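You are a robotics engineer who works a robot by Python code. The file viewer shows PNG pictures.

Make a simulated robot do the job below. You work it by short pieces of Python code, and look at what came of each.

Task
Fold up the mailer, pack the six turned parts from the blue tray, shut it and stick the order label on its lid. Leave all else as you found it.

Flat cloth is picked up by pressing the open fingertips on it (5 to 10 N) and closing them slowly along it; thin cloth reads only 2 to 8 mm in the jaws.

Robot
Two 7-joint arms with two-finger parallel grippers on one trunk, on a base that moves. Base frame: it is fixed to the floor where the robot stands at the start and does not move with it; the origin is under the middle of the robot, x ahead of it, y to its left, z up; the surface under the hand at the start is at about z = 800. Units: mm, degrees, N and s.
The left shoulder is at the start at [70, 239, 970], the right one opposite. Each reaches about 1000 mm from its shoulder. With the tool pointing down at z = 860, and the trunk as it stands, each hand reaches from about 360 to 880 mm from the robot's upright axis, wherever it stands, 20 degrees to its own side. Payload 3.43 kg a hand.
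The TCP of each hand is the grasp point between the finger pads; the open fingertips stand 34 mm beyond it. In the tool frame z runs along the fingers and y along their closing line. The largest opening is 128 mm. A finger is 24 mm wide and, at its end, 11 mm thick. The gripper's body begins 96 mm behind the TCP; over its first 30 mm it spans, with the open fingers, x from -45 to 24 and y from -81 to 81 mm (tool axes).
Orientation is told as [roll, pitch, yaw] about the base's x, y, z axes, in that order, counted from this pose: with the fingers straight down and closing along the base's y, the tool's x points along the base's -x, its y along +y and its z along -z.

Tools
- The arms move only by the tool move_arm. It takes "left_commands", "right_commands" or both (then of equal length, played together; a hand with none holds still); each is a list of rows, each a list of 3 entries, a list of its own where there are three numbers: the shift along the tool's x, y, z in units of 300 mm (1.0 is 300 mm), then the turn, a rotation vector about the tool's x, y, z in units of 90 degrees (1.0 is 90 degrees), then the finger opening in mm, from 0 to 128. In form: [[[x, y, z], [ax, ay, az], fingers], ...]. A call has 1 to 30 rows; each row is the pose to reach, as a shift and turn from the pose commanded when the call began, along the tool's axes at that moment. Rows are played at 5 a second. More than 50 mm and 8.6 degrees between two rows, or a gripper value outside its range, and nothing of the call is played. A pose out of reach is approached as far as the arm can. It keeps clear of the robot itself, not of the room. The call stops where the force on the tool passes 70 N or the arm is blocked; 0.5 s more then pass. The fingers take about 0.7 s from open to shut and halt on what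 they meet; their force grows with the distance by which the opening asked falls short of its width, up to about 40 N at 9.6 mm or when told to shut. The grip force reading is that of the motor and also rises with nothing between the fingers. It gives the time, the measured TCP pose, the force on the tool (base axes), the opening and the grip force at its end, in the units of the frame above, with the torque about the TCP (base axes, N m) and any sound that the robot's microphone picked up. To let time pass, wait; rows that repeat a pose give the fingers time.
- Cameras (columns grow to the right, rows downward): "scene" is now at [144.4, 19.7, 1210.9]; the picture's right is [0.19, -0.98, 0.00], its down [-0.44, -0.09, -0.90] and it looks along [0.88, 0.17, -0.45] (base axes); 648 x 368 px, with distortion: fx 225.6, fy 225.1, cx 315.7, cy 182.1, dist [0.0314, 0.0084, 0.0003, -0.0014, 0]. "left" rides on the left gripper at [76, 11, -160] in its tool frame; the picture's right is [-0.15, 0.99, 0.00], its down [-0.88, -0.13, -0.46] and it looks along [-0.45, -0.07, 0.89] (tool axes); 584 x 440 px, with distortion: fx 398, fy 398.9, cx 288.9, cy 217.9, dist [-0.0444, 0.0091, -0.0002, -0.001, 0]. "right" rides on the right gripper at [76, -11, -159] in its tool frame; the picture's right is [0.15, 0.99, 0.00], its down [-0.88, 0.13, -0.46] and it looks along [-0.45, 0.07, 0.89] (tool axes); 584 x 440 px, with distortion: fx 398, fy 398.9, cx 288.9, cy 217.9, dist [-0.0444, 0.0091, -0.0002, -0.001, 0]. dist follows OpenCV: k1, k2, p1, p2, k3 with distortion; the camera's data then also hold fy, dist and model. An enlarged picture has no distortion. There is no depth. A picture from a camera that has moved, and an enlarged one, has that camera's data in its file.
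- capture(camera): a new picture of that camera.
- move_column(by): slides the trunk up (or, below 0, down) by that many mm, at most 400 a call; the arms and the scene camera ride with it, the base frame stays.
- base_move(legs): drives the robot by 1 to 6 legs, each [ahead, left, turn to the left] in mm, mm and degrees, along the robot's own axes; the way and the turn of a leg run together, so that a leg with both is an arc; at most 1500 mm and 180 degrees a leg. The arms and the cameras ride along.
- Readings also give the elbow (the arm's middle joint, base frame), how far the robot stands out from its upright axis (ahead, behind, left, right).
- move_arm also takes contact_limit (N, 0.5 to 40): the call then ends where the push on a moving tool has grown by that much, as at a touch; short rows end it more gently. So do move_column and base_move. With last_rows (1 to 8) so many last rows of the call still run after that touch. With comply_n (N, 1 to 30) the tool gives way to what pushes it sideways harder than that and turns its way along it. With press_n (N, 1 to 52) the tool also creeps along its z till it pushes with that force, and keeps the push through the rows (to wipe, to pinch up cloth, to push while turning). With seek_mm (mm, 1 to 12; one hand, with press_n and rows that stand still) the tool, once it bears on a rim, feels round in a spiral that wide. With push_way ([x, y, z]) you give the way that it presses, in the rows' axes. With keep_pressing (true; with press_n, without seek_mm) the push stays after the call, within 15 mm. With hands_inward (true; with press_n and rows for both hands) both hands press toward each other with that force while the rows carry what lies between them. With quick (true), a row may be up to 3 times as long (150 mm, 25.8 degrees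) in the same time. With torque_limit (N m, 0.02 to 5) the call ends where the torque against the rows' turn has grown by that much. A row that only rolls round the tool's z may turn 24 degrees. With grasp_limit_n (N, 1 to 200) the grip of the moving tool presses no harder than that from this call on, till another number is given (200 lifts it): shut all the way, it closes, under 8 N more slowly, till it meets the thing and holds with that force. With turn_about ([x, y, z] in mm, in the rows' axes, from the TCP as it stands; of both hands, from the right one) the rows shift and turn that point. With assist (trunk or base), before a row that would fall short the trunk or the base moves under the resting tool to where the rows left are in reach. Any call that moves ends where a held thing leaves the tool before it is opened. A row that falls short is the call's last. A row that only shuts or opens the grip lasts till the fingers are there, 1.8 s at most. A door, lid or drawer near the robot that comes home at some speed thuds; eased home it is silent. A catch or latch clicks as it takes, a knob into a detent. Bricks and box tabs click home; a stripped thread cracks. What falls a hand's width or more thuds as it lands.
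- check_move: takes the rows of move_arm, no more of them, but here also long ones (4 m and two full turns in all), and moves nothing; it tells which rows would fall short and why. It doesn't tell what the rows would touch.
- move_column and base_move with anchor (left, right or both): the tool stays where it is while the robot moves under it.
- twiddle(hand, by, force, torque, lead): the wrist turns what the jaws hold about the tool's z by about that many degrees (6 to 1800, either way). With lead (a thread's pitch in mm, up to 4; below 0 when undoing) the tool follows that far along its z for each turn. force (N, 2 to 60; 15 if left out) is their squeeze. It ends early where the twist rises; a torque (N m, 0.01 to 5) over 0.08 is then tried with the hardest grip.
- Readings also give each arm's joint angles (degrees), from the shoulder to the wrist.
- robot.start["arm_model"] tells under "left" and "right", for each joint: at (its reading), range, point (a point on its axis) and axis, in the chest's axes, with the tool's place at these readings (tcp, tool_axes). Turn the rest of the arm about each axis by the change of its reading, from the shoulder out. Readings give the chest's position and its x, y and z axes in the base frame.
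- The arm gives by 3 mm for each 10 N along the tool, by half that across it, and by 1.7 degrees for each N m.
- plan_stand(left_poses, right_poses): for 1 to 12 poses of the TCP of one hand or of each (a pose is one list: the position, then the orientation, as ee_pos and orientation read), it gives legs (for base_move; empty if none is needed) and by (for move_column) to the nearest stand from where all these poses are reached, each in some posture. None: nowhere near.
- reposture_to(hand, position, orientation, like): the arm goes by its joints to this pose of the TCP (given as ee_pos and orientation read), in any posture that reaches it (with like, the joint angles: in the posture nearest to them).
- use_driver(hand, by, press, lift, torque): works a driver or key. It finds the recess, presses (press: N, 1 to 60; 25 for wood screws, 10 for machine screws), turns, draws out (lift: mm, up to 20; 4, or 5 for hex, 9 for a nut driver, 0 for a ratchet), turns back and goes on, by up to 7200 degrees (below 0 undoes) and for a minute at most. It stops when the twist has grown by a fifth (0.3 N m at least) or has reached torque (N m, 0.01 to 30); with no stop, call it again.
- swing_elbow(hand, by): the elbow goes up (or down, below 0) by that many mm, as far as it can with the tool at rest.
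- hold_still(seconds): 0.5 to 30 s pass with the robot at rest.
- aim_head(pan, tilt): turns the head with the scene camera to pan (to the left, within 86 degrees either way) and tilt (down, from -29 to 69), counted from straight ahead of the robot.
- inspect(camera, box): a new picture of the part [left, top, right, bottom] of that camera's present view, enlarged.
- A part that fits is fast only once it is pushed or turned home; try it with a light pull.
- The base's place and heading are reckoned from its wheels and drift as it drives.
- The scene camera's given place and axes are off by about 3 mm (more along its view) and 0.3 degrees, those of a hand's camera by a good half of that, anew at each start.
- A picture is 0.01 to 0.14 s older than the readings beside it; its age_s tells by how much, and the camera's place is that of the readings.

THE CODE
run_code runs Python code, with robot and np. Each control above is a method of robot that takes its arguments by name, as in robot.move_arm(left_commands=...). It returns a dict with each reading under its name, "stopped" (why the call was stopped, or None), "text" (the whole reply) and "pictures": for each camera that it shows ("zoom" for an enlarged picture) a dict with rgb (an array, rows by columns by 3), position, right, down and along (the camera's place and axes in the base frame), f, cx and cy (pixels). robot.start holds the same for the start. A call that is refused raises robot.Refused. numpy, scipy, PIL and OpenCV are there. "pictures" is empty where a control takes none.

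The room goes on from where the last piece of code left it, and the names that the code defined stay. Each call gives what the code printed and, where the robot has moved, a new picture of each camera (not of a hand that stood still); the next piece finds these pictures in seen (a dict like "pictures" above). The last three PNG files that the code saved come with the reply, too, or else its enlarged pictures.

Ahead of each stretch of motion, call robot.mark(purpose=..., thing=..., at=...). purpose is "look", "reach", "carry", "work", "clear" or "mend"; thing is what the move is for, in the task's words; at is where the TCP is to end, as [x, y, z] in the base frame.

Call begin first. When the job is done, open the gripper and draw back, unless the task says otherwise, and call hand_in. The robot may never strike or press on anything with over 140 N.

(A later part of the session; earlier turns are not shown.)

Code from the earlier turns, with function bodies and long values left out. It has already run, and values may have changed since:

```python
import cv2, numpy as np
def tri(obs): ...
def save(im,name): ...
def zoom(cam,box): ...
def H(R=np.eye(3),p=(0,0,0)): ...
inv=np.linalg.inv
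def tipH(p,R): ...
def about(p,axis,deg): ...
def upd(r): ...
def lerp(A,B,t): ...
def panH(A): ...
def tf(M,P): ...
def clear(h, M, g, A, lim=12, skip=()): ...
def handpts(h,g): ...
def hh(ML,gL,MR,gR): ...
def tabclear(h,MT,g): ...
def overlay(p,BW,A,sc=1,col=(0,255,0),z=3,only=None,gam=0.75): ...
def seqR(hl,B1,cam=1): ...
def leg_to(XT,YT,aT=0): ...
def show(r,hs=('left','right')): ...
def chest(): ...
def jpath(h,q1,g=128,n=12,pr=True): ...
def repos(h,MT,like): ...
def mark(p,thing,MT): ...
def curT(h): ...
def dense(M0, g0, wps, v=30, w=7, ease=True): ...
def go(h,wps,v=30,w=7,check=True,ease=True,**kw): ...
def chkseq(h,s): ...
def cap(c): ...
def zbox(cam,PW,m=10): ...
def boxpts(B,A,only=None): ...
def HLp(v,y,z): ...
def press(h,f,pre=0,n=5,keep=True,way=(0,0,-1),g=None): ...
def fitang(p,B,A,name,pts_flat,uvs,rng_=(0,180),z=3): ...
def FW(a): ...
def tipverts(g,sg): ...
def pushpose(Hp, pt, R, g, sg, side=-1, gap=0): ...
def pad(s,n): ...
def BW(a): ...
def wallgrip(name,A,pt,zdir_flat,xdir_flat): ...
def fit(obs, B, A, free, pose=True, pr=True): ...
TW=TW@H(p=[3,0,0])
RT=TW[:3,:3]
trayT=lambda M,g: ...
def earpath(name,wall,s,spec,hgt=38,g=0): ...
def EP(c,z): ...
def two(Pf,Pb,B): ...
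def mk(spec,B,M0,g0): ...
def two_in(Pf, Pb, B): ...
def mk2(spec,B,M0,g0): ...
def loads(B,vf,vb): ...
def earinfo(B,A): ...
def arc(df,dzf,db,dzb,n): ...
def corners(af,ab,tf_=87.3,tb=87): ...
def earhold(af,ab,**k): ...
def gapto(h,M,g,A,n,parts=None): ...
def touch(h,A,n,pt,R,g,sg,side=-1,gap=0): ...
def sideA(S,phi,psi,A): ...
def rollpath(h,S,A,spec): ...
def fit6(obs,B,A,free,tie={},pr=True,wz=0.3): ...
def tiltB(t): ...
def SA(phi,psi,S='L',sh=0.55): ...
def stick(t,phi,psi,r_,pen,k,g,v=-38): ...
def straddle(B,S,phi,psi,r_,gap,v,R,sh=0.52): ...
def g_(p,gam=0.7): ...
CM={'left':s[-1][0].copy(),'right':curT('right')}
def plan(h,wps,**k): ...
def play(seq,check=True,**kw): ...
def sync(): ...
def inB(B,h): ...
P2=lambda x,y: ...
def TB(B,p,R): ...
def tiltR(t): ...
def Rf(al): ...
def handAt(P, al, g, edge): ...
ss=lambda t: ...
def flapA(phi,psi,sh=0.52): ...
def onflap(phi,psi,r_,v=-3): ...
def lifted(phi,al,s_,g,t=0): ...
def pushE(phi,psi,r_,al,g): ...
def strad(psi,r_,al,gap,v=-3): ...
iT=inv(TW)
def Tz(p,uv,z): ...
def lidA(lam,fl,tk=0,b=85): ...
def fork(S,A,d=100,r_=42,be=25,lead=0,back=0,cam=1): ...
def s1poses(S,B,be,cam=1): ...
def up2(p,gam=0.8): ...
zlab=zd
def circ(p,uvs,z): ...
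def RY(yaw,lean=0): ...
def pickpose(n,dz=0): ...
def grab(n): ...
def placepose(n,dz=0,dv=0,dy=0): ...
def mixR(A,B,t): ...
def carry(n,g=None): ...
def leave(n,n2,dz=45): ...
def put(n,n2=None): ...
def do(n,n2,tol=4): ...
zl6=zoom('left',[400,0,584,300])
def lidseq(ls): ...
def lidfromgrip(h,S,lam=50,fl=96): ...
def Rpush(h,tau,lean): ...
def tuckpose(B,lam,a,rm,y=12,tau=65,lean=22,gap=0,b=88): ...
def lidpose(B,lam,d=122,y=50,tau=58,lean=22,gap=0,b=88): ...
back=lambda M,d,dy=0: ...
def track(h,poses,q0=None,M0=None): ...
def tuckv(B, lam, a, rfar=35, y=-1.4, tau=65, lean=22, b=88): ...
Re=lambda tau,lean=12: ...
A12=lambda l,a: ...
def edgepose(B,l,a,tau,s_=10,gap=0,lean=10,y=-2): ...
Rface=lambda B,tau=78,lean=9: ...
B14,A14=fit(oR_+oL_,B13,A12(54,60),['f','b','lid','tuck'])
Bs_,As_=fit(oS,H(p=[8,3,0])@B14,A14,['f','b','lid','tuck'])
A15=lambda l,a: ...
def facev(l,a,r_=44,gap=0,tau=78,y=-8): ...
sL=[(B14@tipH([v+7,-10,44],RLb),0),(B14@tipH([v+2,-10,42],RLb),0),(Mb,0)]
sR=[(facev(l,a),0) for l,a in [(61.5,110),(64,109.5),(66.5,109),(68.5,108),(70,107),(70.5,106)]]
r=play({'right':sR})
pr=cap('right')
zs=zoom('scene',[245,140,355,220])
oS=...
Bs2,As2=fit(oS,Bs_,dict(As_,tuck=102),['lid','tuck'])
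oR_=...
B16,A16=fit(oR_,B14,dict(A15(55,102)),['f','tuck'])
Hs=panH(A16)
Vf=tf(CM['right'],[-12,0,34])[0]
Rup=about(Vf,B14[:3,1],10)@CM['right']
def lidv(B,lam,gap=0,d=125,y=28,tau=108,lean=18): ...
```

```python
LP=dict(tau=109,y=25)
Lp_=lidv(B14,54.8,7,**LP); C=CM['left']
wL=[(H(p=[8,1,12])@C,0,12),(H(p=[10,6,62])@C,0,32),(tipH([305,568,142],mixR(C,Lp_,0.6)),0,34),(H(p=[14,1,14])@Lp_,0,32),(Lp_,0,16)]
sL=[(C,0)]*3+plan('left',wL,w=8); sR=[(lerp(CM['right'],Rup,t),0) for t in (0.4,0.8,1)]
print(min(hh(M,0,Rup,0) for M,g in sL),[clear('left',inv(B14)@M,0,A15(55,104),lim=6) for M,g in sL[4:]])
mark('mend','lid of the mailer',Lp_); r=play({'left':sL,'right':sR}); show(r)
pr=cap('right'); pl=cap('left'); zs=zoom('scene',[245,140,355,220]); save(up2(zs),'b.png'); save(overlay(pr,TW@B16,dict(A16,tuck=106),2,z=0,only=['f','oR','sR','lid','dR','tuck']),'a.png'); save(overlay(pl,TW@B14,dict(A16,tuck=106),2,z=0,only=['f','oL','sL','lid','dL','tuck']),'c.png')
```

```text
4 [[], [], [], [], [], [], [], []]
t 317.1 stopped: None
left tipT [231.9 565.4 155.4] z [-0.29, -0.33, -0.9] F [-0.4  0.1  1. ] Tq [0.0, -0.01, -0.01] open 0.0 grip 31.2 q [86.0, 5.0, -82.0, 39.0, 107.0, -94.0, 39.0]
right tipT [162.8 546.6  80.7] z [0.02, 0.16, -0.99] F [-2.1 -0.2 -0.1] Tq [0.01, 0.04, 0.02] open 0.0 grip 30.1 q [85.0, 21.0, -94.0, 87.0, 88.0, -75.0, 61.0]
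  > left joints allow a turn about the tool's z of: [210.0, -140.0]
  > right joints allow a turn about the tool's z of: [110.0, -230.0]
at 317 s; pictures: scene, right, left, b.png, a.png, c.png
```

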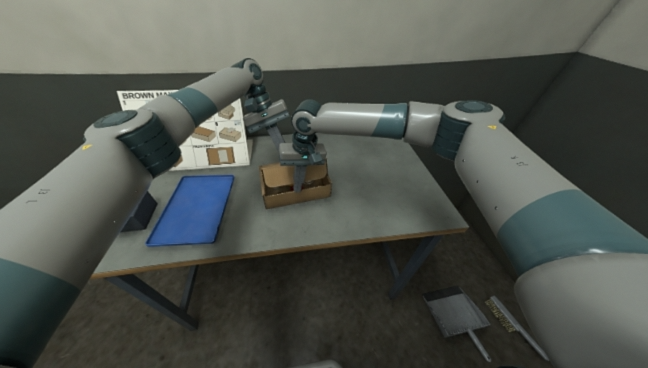

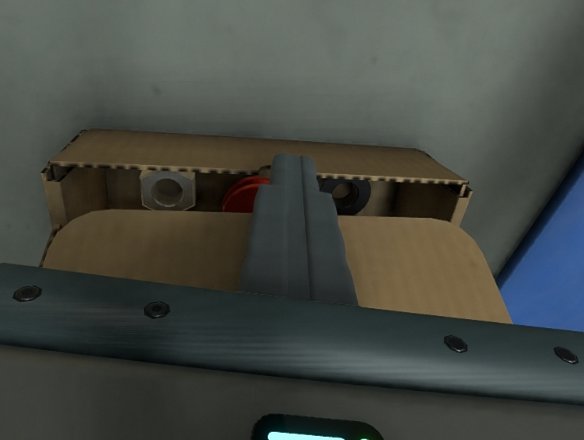

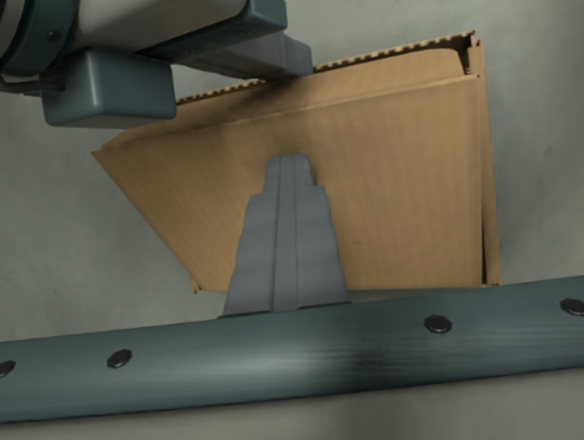

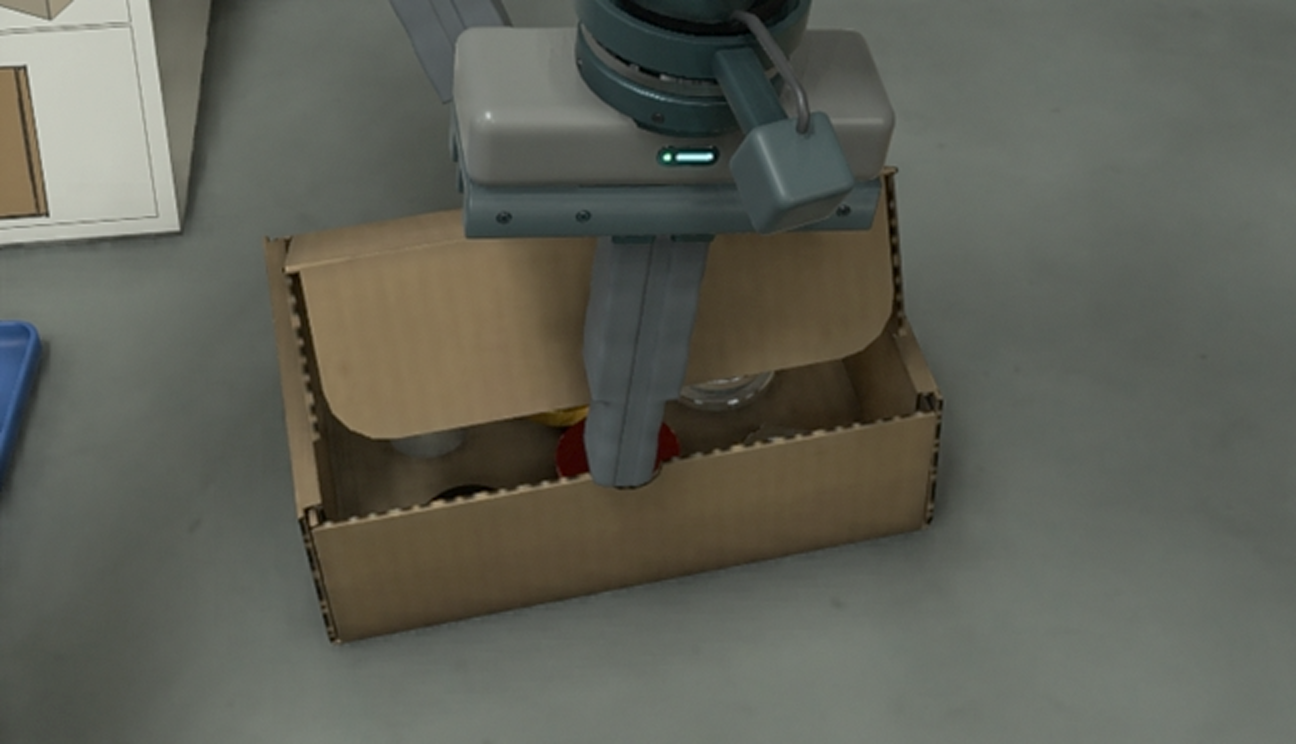

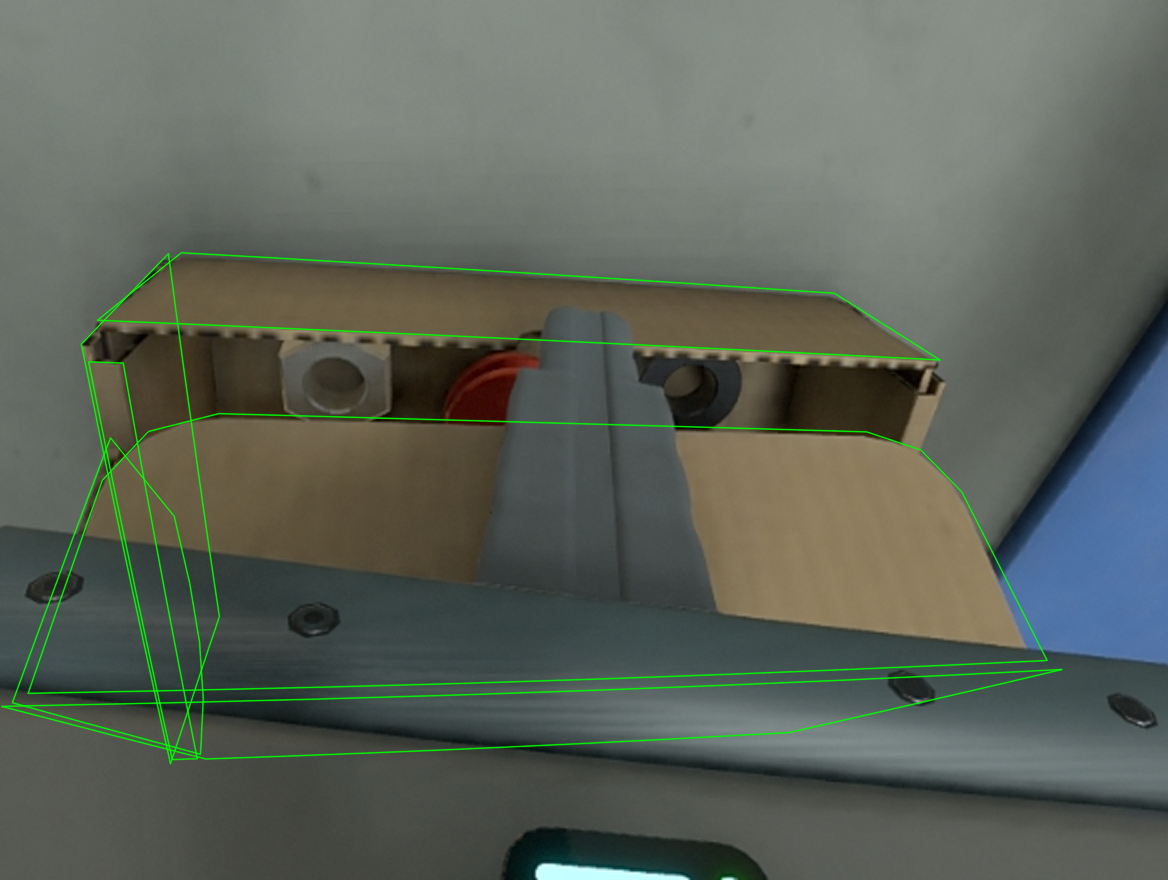

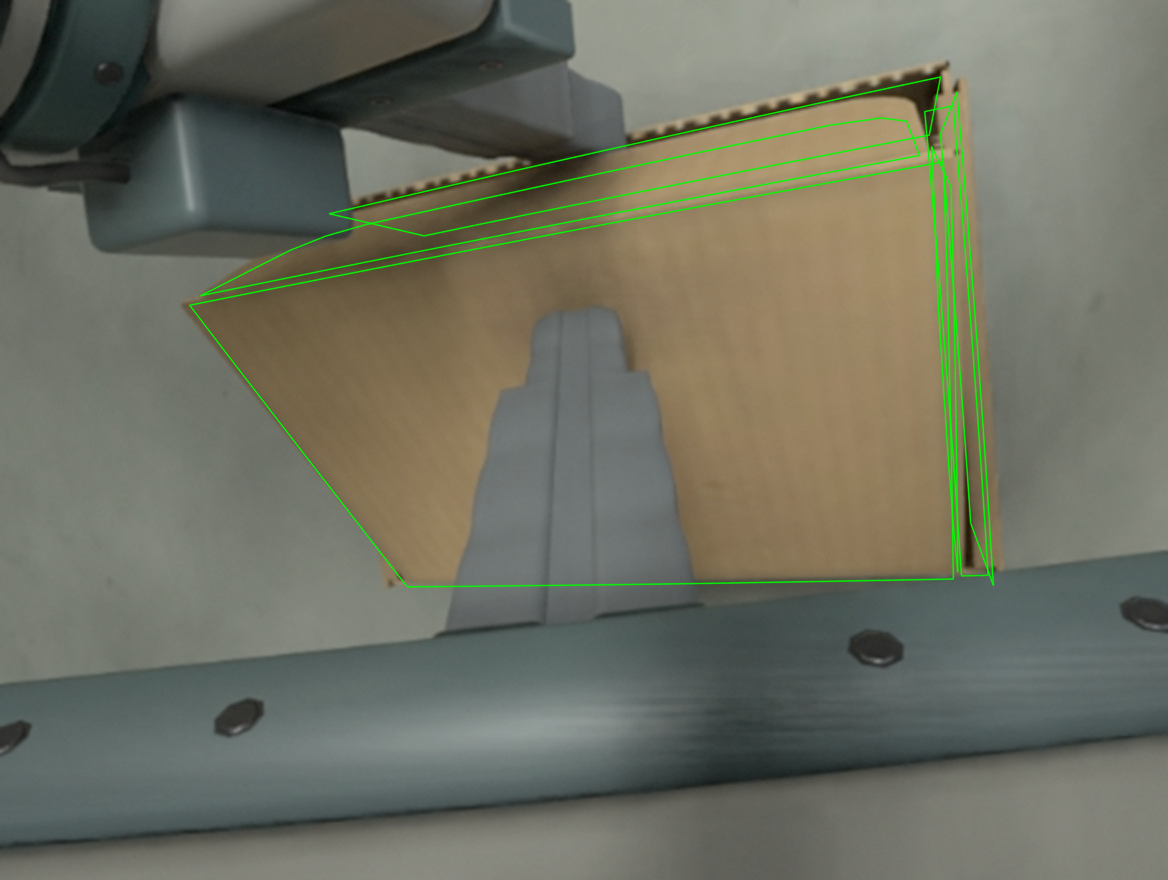

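```python
sL=[(lidv(B14,l,0.5,**LP),0) for l in (54.5,57,59.5,62,64.5,67,69.5,71)]
print([hh(M,0,curT('right'),0) for M,g in sL])
mark('work','lid of the mailer',sL[-1][0]); r=play({'left':sL},contact_limit=12); show(r)
pr=cap('right'); pl=cap('left'); zs=zoom('scene',[245,140,355,220]); save(up2(zs),'b.png'); save(up2(pr),'a.png'); save(up2(pl),'c.png')
```

```text
[36, 34, 33, 32, 32, 31, 31, 30]
t 319.3 stopped: None
left tipT [210.7 561.2 119.4] z [-0.29, -0.33, -0.9] F [0.5 0.4 2.9] Tq [0.01, 0.09, 0.03] open 0.0 grip 31.0 q [83.0, 8.0, -85.0, 48.0, 108.0, -90.0, 42.0]
right tipT [162.2 546.5  80.8] z [0.02, 0.16, -0.99] F [-1.8 -0.1 -0.8] Tq [0.01, 0.11, 0.04] open 0.0 grip 31.0 q [85.0, 21.0, -94.0, 87.0, 88.0, -75.0, 61.0]
  > left joints allow a turn about the tool's z of: [210.0, -130.0]
at 319 s; pictures: scene, left, b.png, a.png, c.png
```

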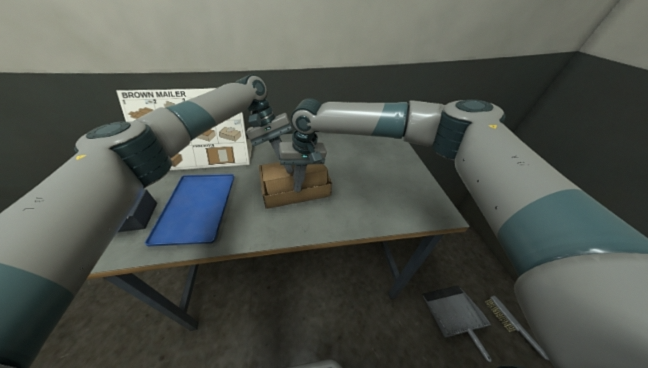

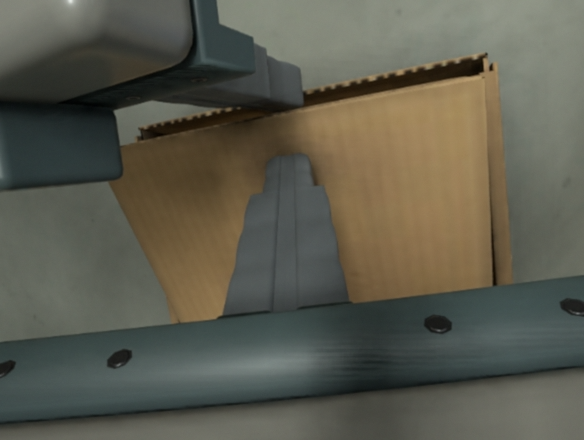

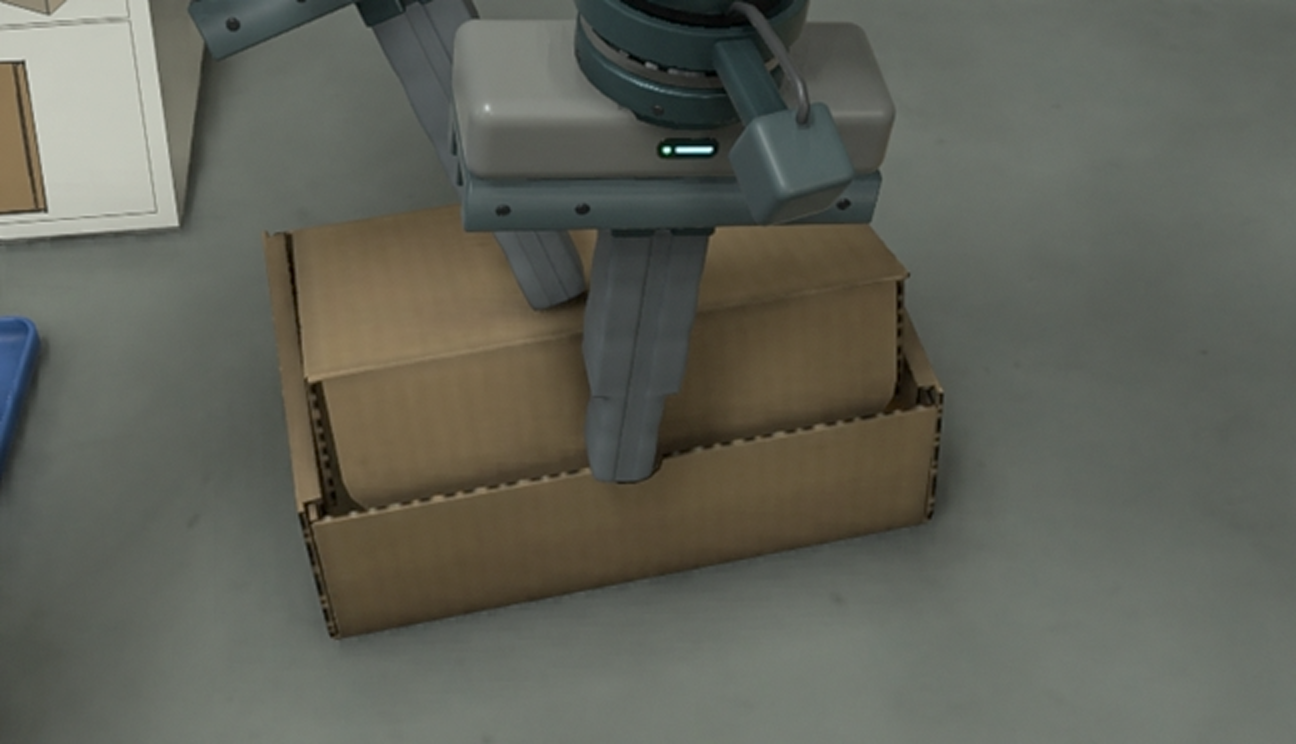

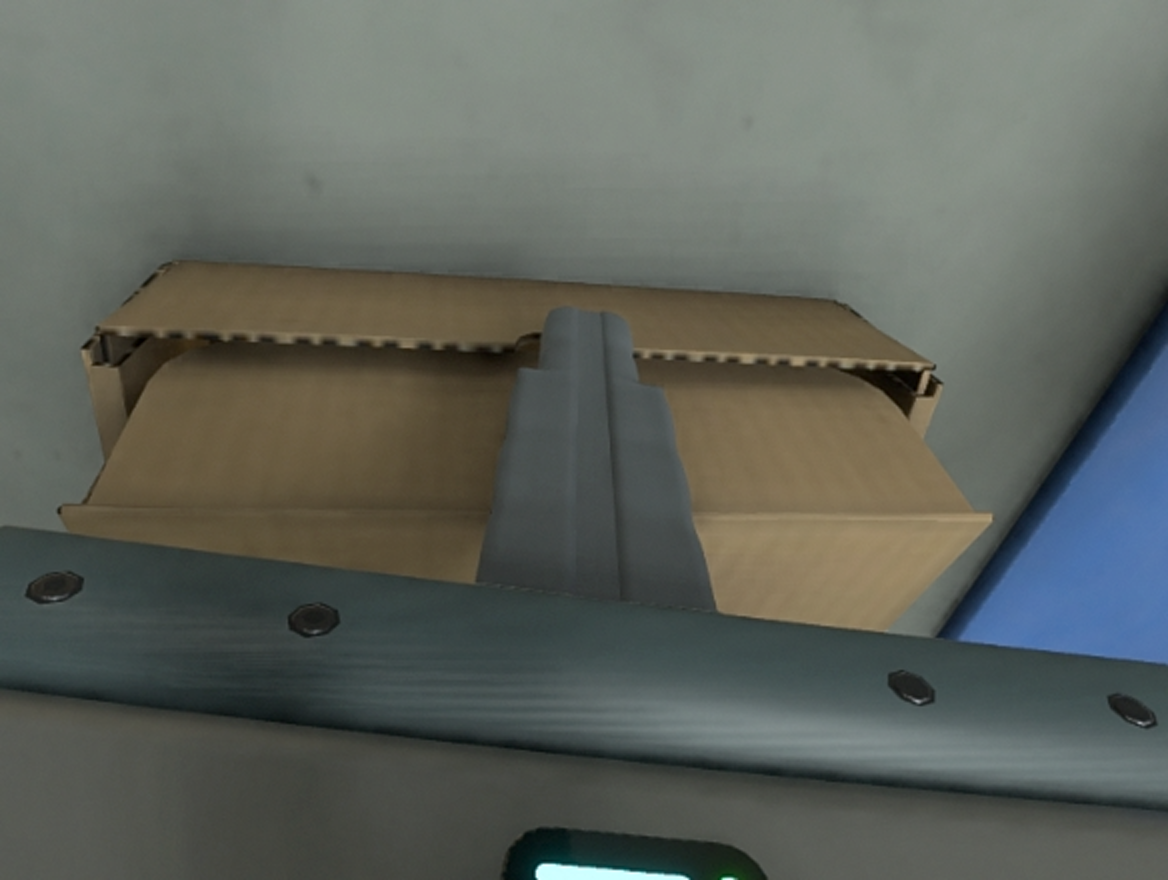

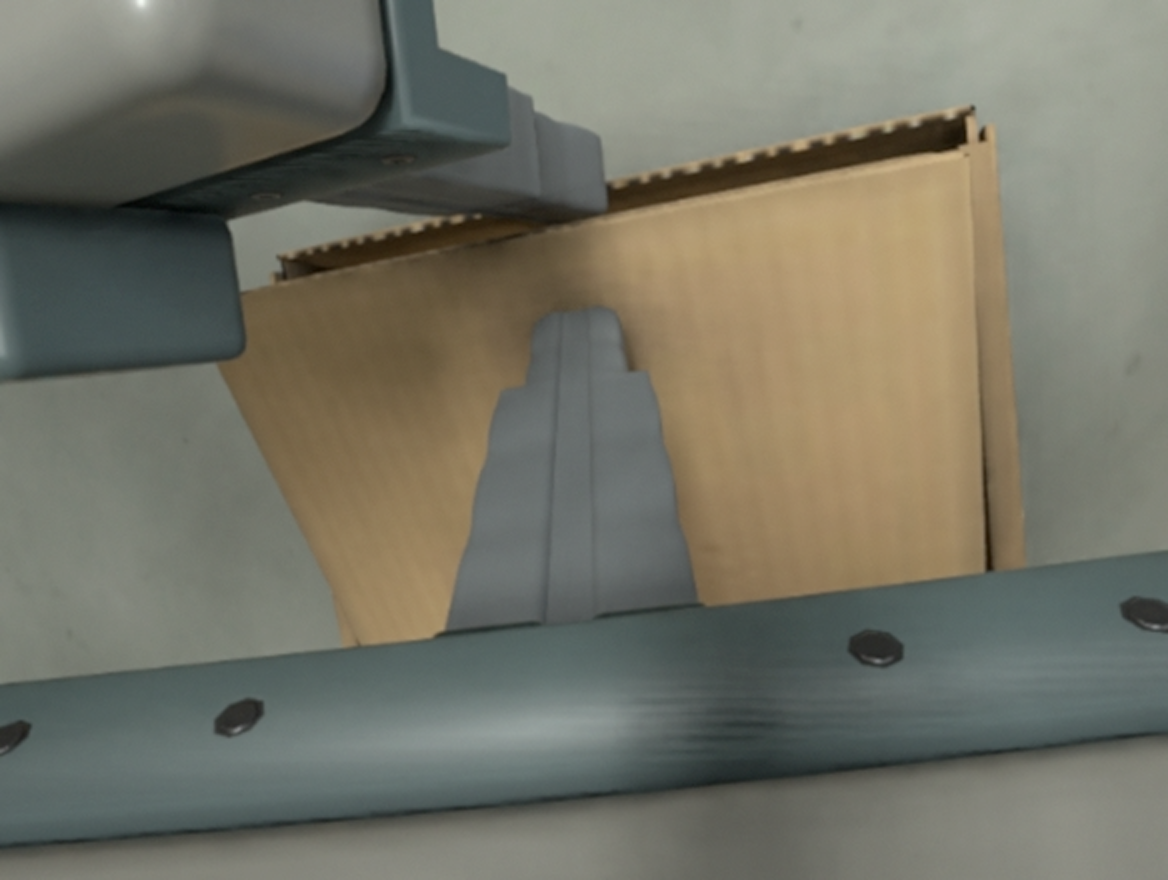

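```python
C=CM['right']; Rwait=tipH([150,410,135],B14[:3,:3]@Rpush('right',84,12))
sR=plan('right',[(H(p=[-9,-1,1])@C,0,6),(H(p=[-24,-10,10])@C,0,16),(Rwait,0,32)])
sL=[(lidv(B14,l,0.5,tau=t,y=25),0) for l,t in [(71,109),(72,108),(74.5,105),(78,101),(81.5,97),(85,93),(87.5,90),(89,88)]]
n=max(len(sL),len(sR)); print(len(sL),len(sR),[hh(a[0],0,b[0],0) for a,b in zip(pad(sL,n),pad(sR,n))])
assert min(hh(a[0],0,b[0],0) for a,b in zip(pad(sL,n),pad(sR,n)))>20
mark('work','lid of the mailer',sL[-1][0]); r=play({'left':sL,'right':sR}); show(r); inB(B14,'left')
pl=cap('left'); zs=zoom('scene',[245,140,355,220]); save(up2(zs),'b.png'); save(up2(pl),'c.png')
```

```text
8 8 [31, 35, 39, 34, 29, 49, 81, 98]
t 321.5 stopped: None
left tipT [205.4 561.3  85.2] z [0.08, -0.3, -0.95] F [1.7 0.4 2.2] Tq [-0.0, -0.08, -0.03] open 0.0 grip 31.3 q [83.0, 20.0, -90.0, 80.0, 88.0, -68.0, 67.0]
right tipT [150.2 411.7 133.3] z [0.08, 0.22, -0.97] F [-0.6  0.1 -0.4] Tq [0.0, -0.01, -0.03] open 0.0 grip 30.5 q [88.0, 40.0, -91.0, 100.0, 90.0, -74.0, 54.0]
  > left joints allow a turn about the tool's z of: [230.0, -100.0]
  > right joints allow a turn about the tool's z of: [120.0, -220.0]
left tip in box [-40.6  15.1  85.2] pads [[-40.6, 15.1, 85.2], [-40.6, 15.1, 85.2]] cmd tip [-39.5  15.1  81.8]
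at 322 s; pictures: scene, right, left, b.png, c.png
```

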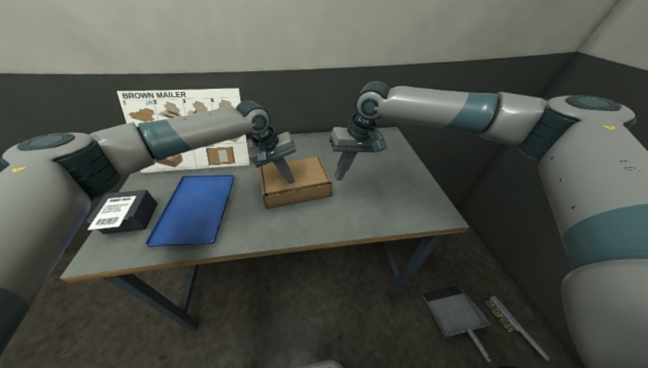

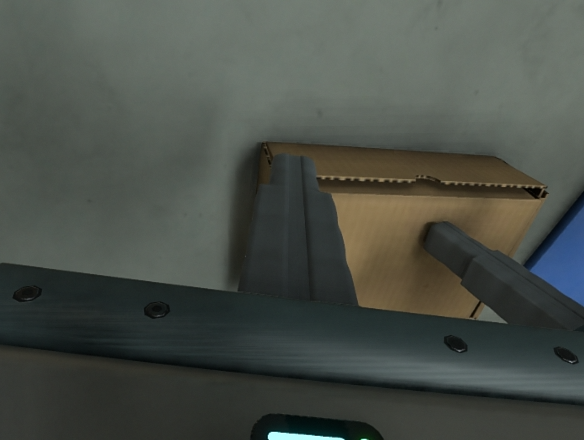

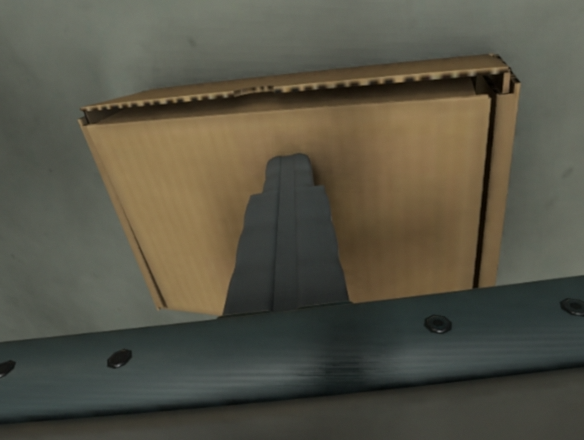

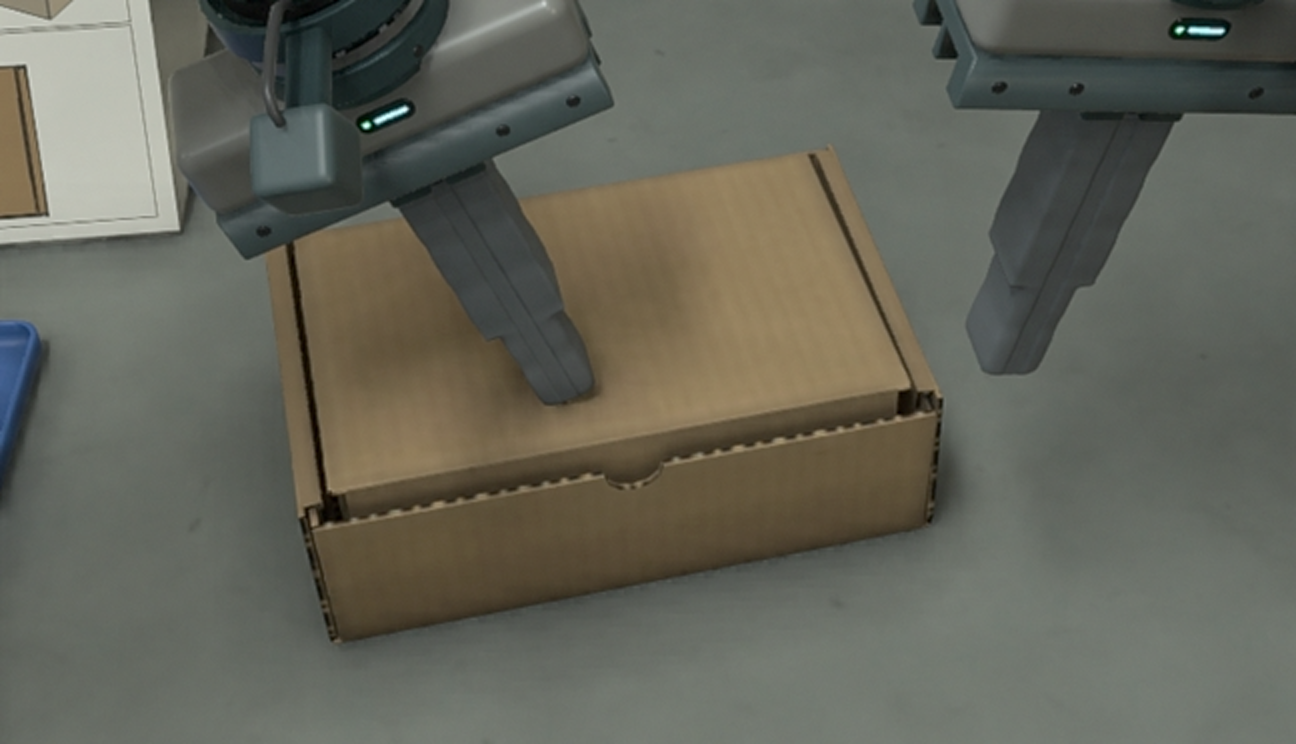

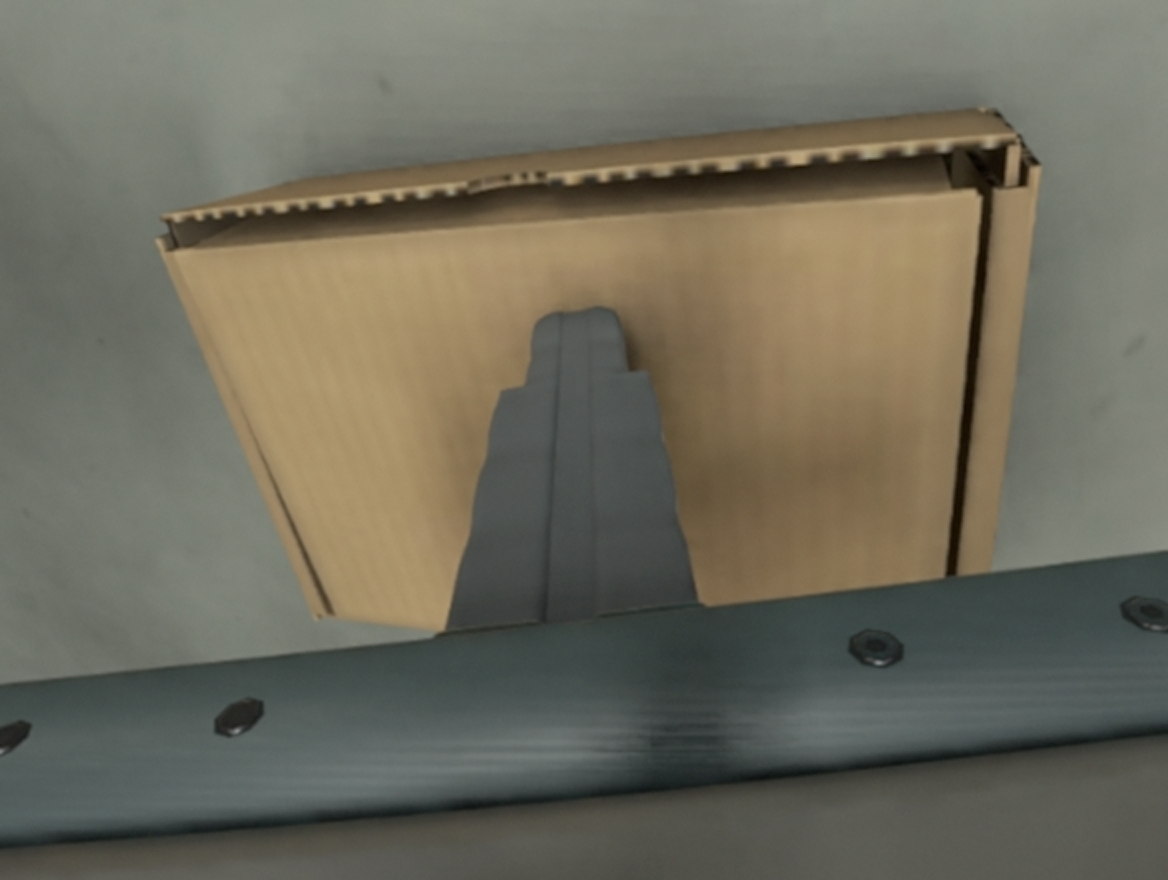

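```python
C=CM['left']; sL=[(H(p=[-0.5,0,-z])@C,0) for z in (3,6,9,11,13)]
r=play({'left':sL},contact_limit=7); show(r,['left']); inB(B14,'left')
pr=cap('right'); zs=zoom('scene',[255,150,345,215]); save(up2(zs),'b.png'); zr=zoom('right',[400,130,570,260]); save(up2(zr),'a.png')
```

```text
t 323.4 stopped: stopped in row 5 (left hand): the force on the tool changed by as much as was asked; the commanded pose now lies on the row's line, as far along as the tool got
left tipT [203.4 560.6  75. ] z [0.07, -0.3, -0.95] F [0.4 1.4 2.4] Tq [0.08, -0.0, 0.01] open 0.0 grip 31.0 q [82.0, 19.0, -90.0, 80.0, 88.0, -68.0, 66.0]
  > left joints allow a turn about the tool's z of: [230.0, -100.0]
  > stopped in row 5 (left hand): the force on the tool changed by as much as was asked; the commanded pose now lies on the row's line, as far along as the tool got
left tip in box [-42.6  14.6  75. ] pads [[-42.6, 14.6, 75.0], [-42.6, 14.6, 75.0]] cmd tip [-42.6  14.6  75. ]
at 323 s; pictures: scene, left, b.png, a.png
```

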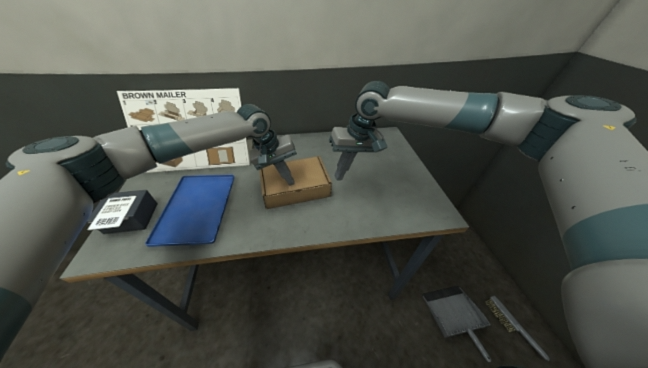

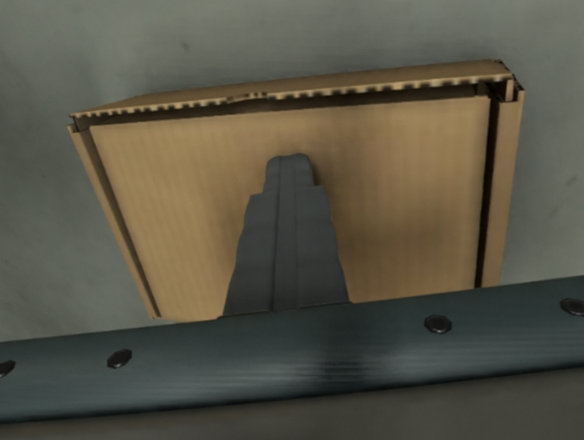

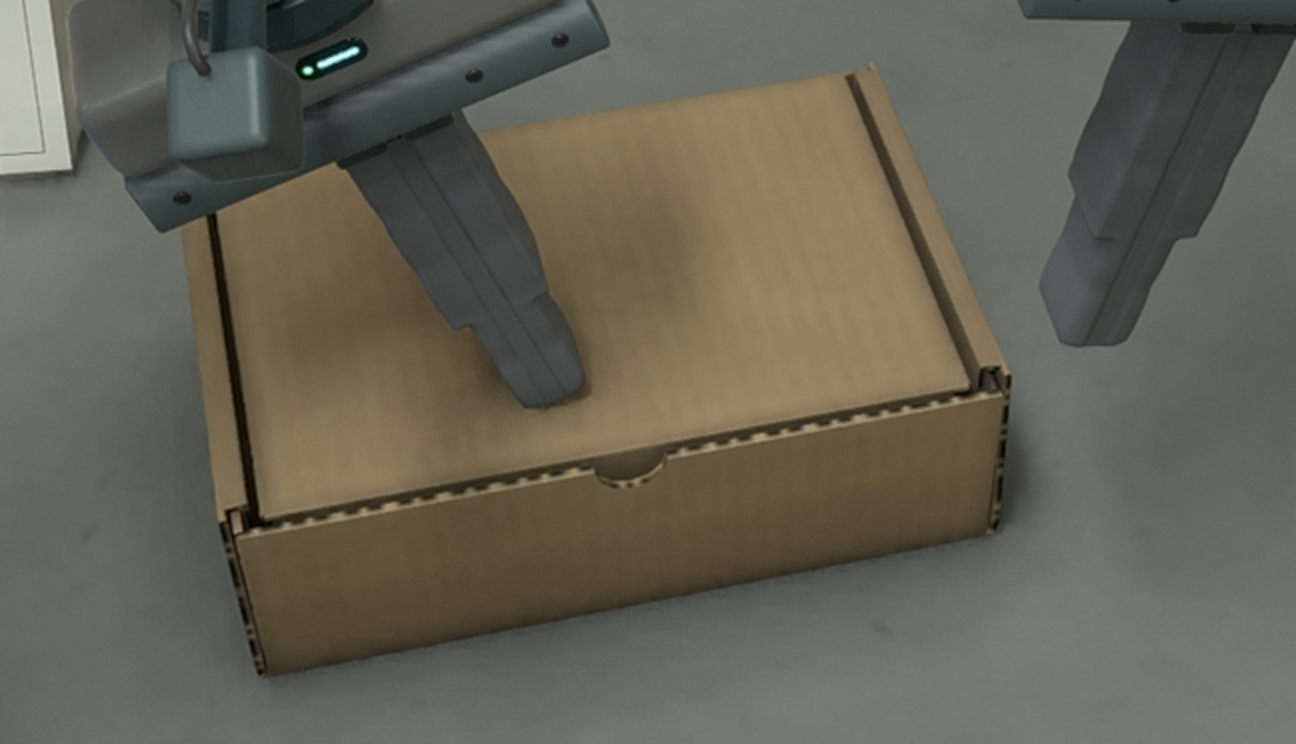

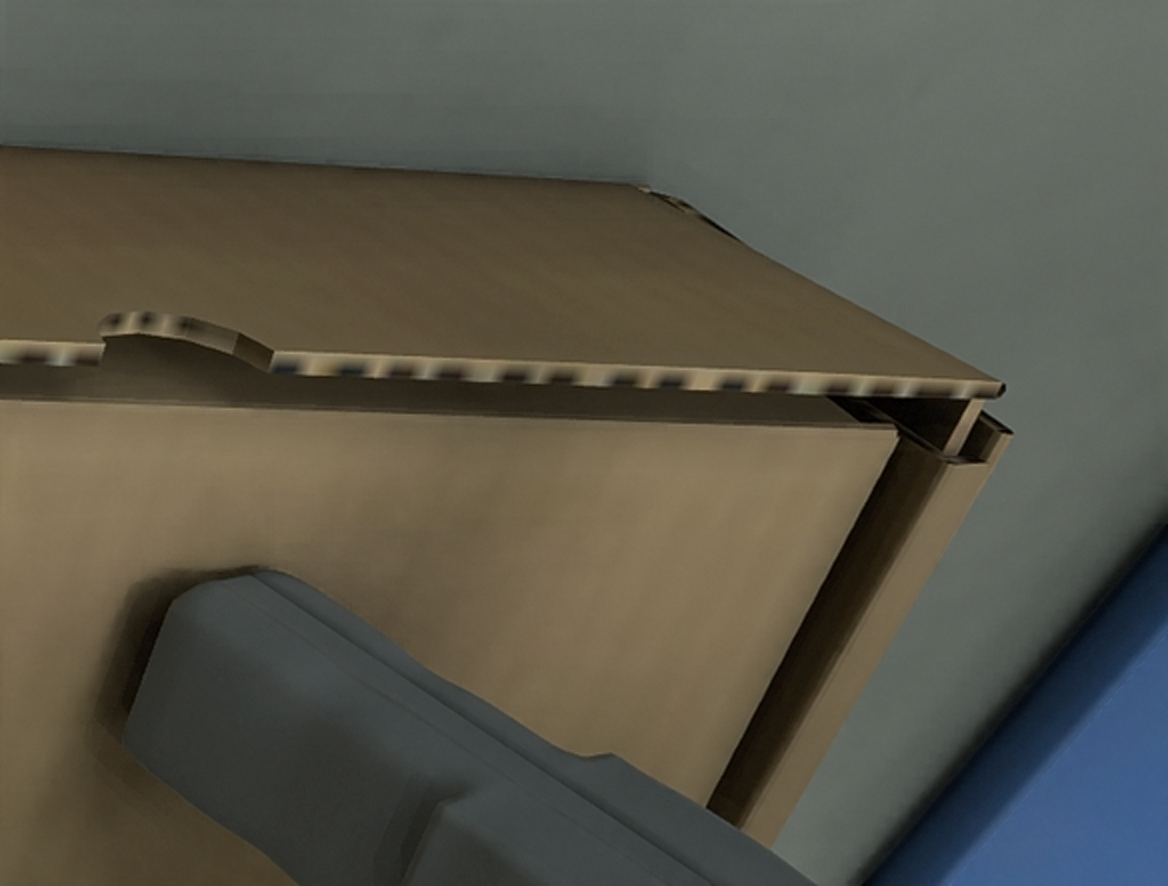

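```python
r=upd(robot.hold_still(seconds=4)); show(r,['left'])
zc=zoom('scene',[140,112,250,175]); save(up2(zc),'a.png'); zc2=zoom('scene',[198,140,243,170]); save(up2(zc2),'b.png')
zlab2=zoom('scene',[75,180,165,240]); save(up2(zlab2),'c.png')
def shifted(p,dT): q=dict(p); q['position']=np.array(p['position'],float)+RT@np.array(dT,float); return q
zq=shifted(zlab,[-8.5,-5.2,0])
for nm,a,b in [('far right',(810,180),(938,712)),('bar right front',(719,461),(930,185)),('bar right back',(729,436),(929,246)),('block foot front right',(928,596),(703,180))]:
    X,e=tri([(zq,P2(*a)),(zl6,P2(*b))]); print(nm,tf(iT,X)[0].round(1),np.round(e,1))
```

```text
t 327.4 stopped: None
left tipT [203.1 560.5  75. ] z [0.07, -0.3, -0.95] F [1.4 1.  3. ] Tq [0.03, -0.05, -0.04] open 0.0 grip 30.8 q [82.0, 19.0, -90.0, 80.0, 88.0, -68.0, 67.0]
far right [ 199.2 1052.9   82.2] [0. 0.]
bar right front [ 113.2 1043.2   75.6] [0.4 0.4]
bar right back [ 121.8 1044.9   74.4] [0.5 0.5]
block foot front right [ 122.9 1035.8    2.2] [0.4 0.4]
at 327 s; pictures: scene, a.png, b.png, c.png
```

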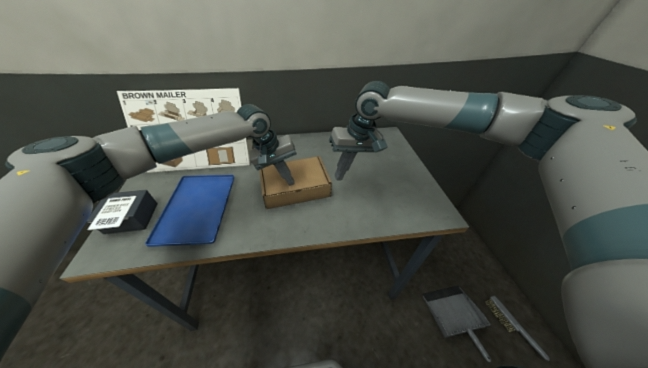

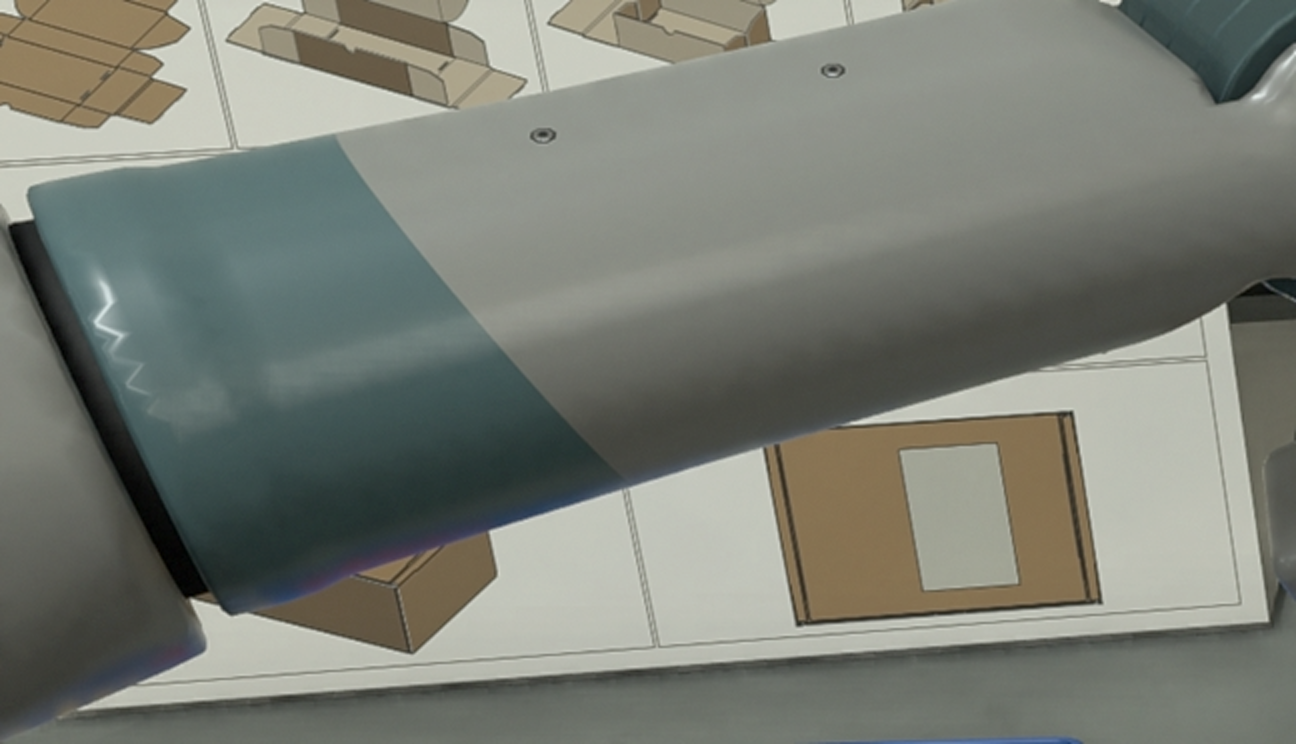

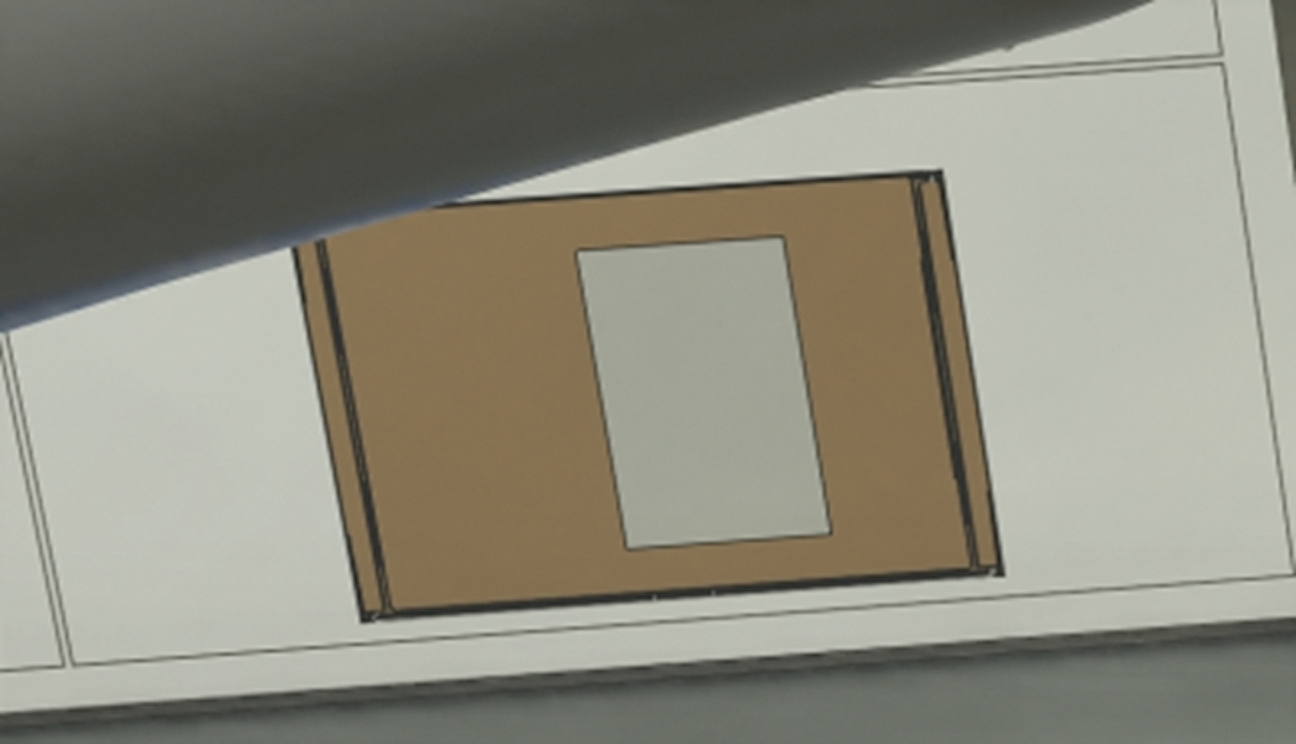

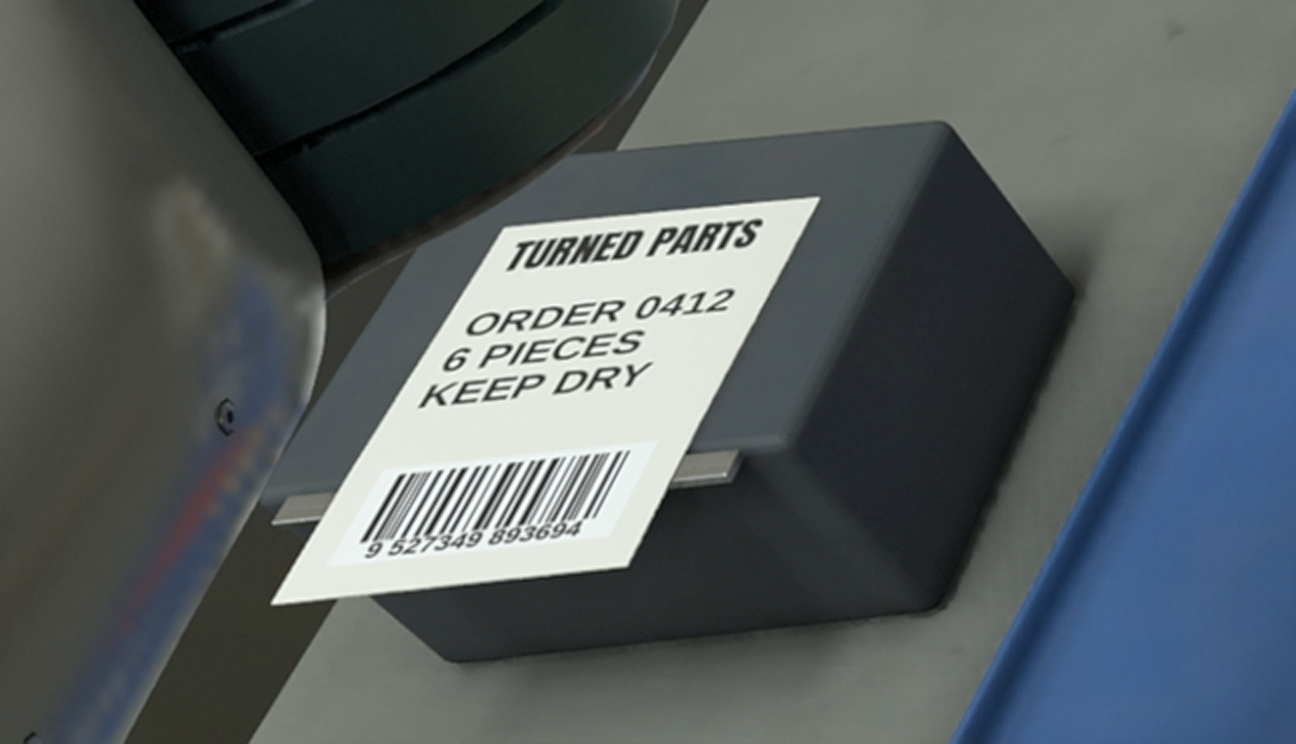

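```python
Hc=cv2.getPerspectiveTransform(np.float32([(362,623),(1004,575),(942,170),(287,215)]),np.float32([(-78,118.5),(-78,-118.5),(78,-118.5),(78,118.5)]))
Lc=cv2.perspectiveTransform(np.float32([[(577,251),(784,236),(832,534),(627,549)]]),Hc)[0]; print(Lc.round(1),Lc.mean(0))
for z in (74,77,80,83):
    Q=np.array([Tz(zq,P2(*u),z) for u in [(489,212),(810,180),(617,552),(256,590)]]); print(z,Q[:,:2].round(1).tolist(),np.linalg.norm(Q-np.roll(Q,-1,0),axis=1).round(1))
    print('   L cam far right',Tz(zl6,P2(938,712),z).round(1),'right edge',Tz(zl6,P2(1053,0),z).round(1))
print('block',[Tz(zq,P2(*u),0).round(1).tolist() for u in [(440,650),(928,597),(1066,278)]],[Tz(zq,P2(*u),77).round(1).tolist() for u in [(243,480),(778,428),(935,104),(458,150)]])
```

```text
[[ 57.1  17.5]
 [ 57.4 -57.7]
 [-57.2 -57.7]
 [-57.1  17.9]] [  0. -20.]
74 [[206.8, 1138.3], [207.5, 1060.3], [89.8, 1057.3], [89.8, 1135.1]] [ 77.9 117.7  77.8 117. ]
   L cam far right [ 205.6 1057.7   74. ] right edge [  92.9 1056.2   74. ]
77 [[203.8, 1135.1], [204.4, 1057.6], [87.4, 1054.6], [87.4, 1132.0]] [ 77.5 117.1  77.4 116.4]
   L cam far right [ 203.3 1055.9   77. ] right edge [  92.6 1054.4   77. ]
80 [[200.7, 1132.0], [201.4, 1054.9], [85.0, 1051.9], [84.9, 1128.8]] [ 77.1 116.4  76.9 115.8]
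   L cam far right [ 200.9 1054.1   80. ] right edge [  92.2 1052.7   80. ]
83 [[197.6, 1128.8], [198.3, 1052.1], [82.5, 1049.2], [82.5, 1125.7]] [ 76.7 115.8  76.5 115.2]
   L cam far right [ 198.6 1052.4   83. ] right edge [  91.9 1050.9   83. ]
block [[123.9, 1155.9, 0.0], [124.1, 1037.7, 0.0], [233.2, 1039.5, 0.0]] [[121.1, 1151.8, 77.0], [120.3, 1032.5, 77.0], [228.9, 1035.6, 77.0], [228.1, 1153.8, 77.0]]
at 327 s; pictures: none, as the robot has not moved
```

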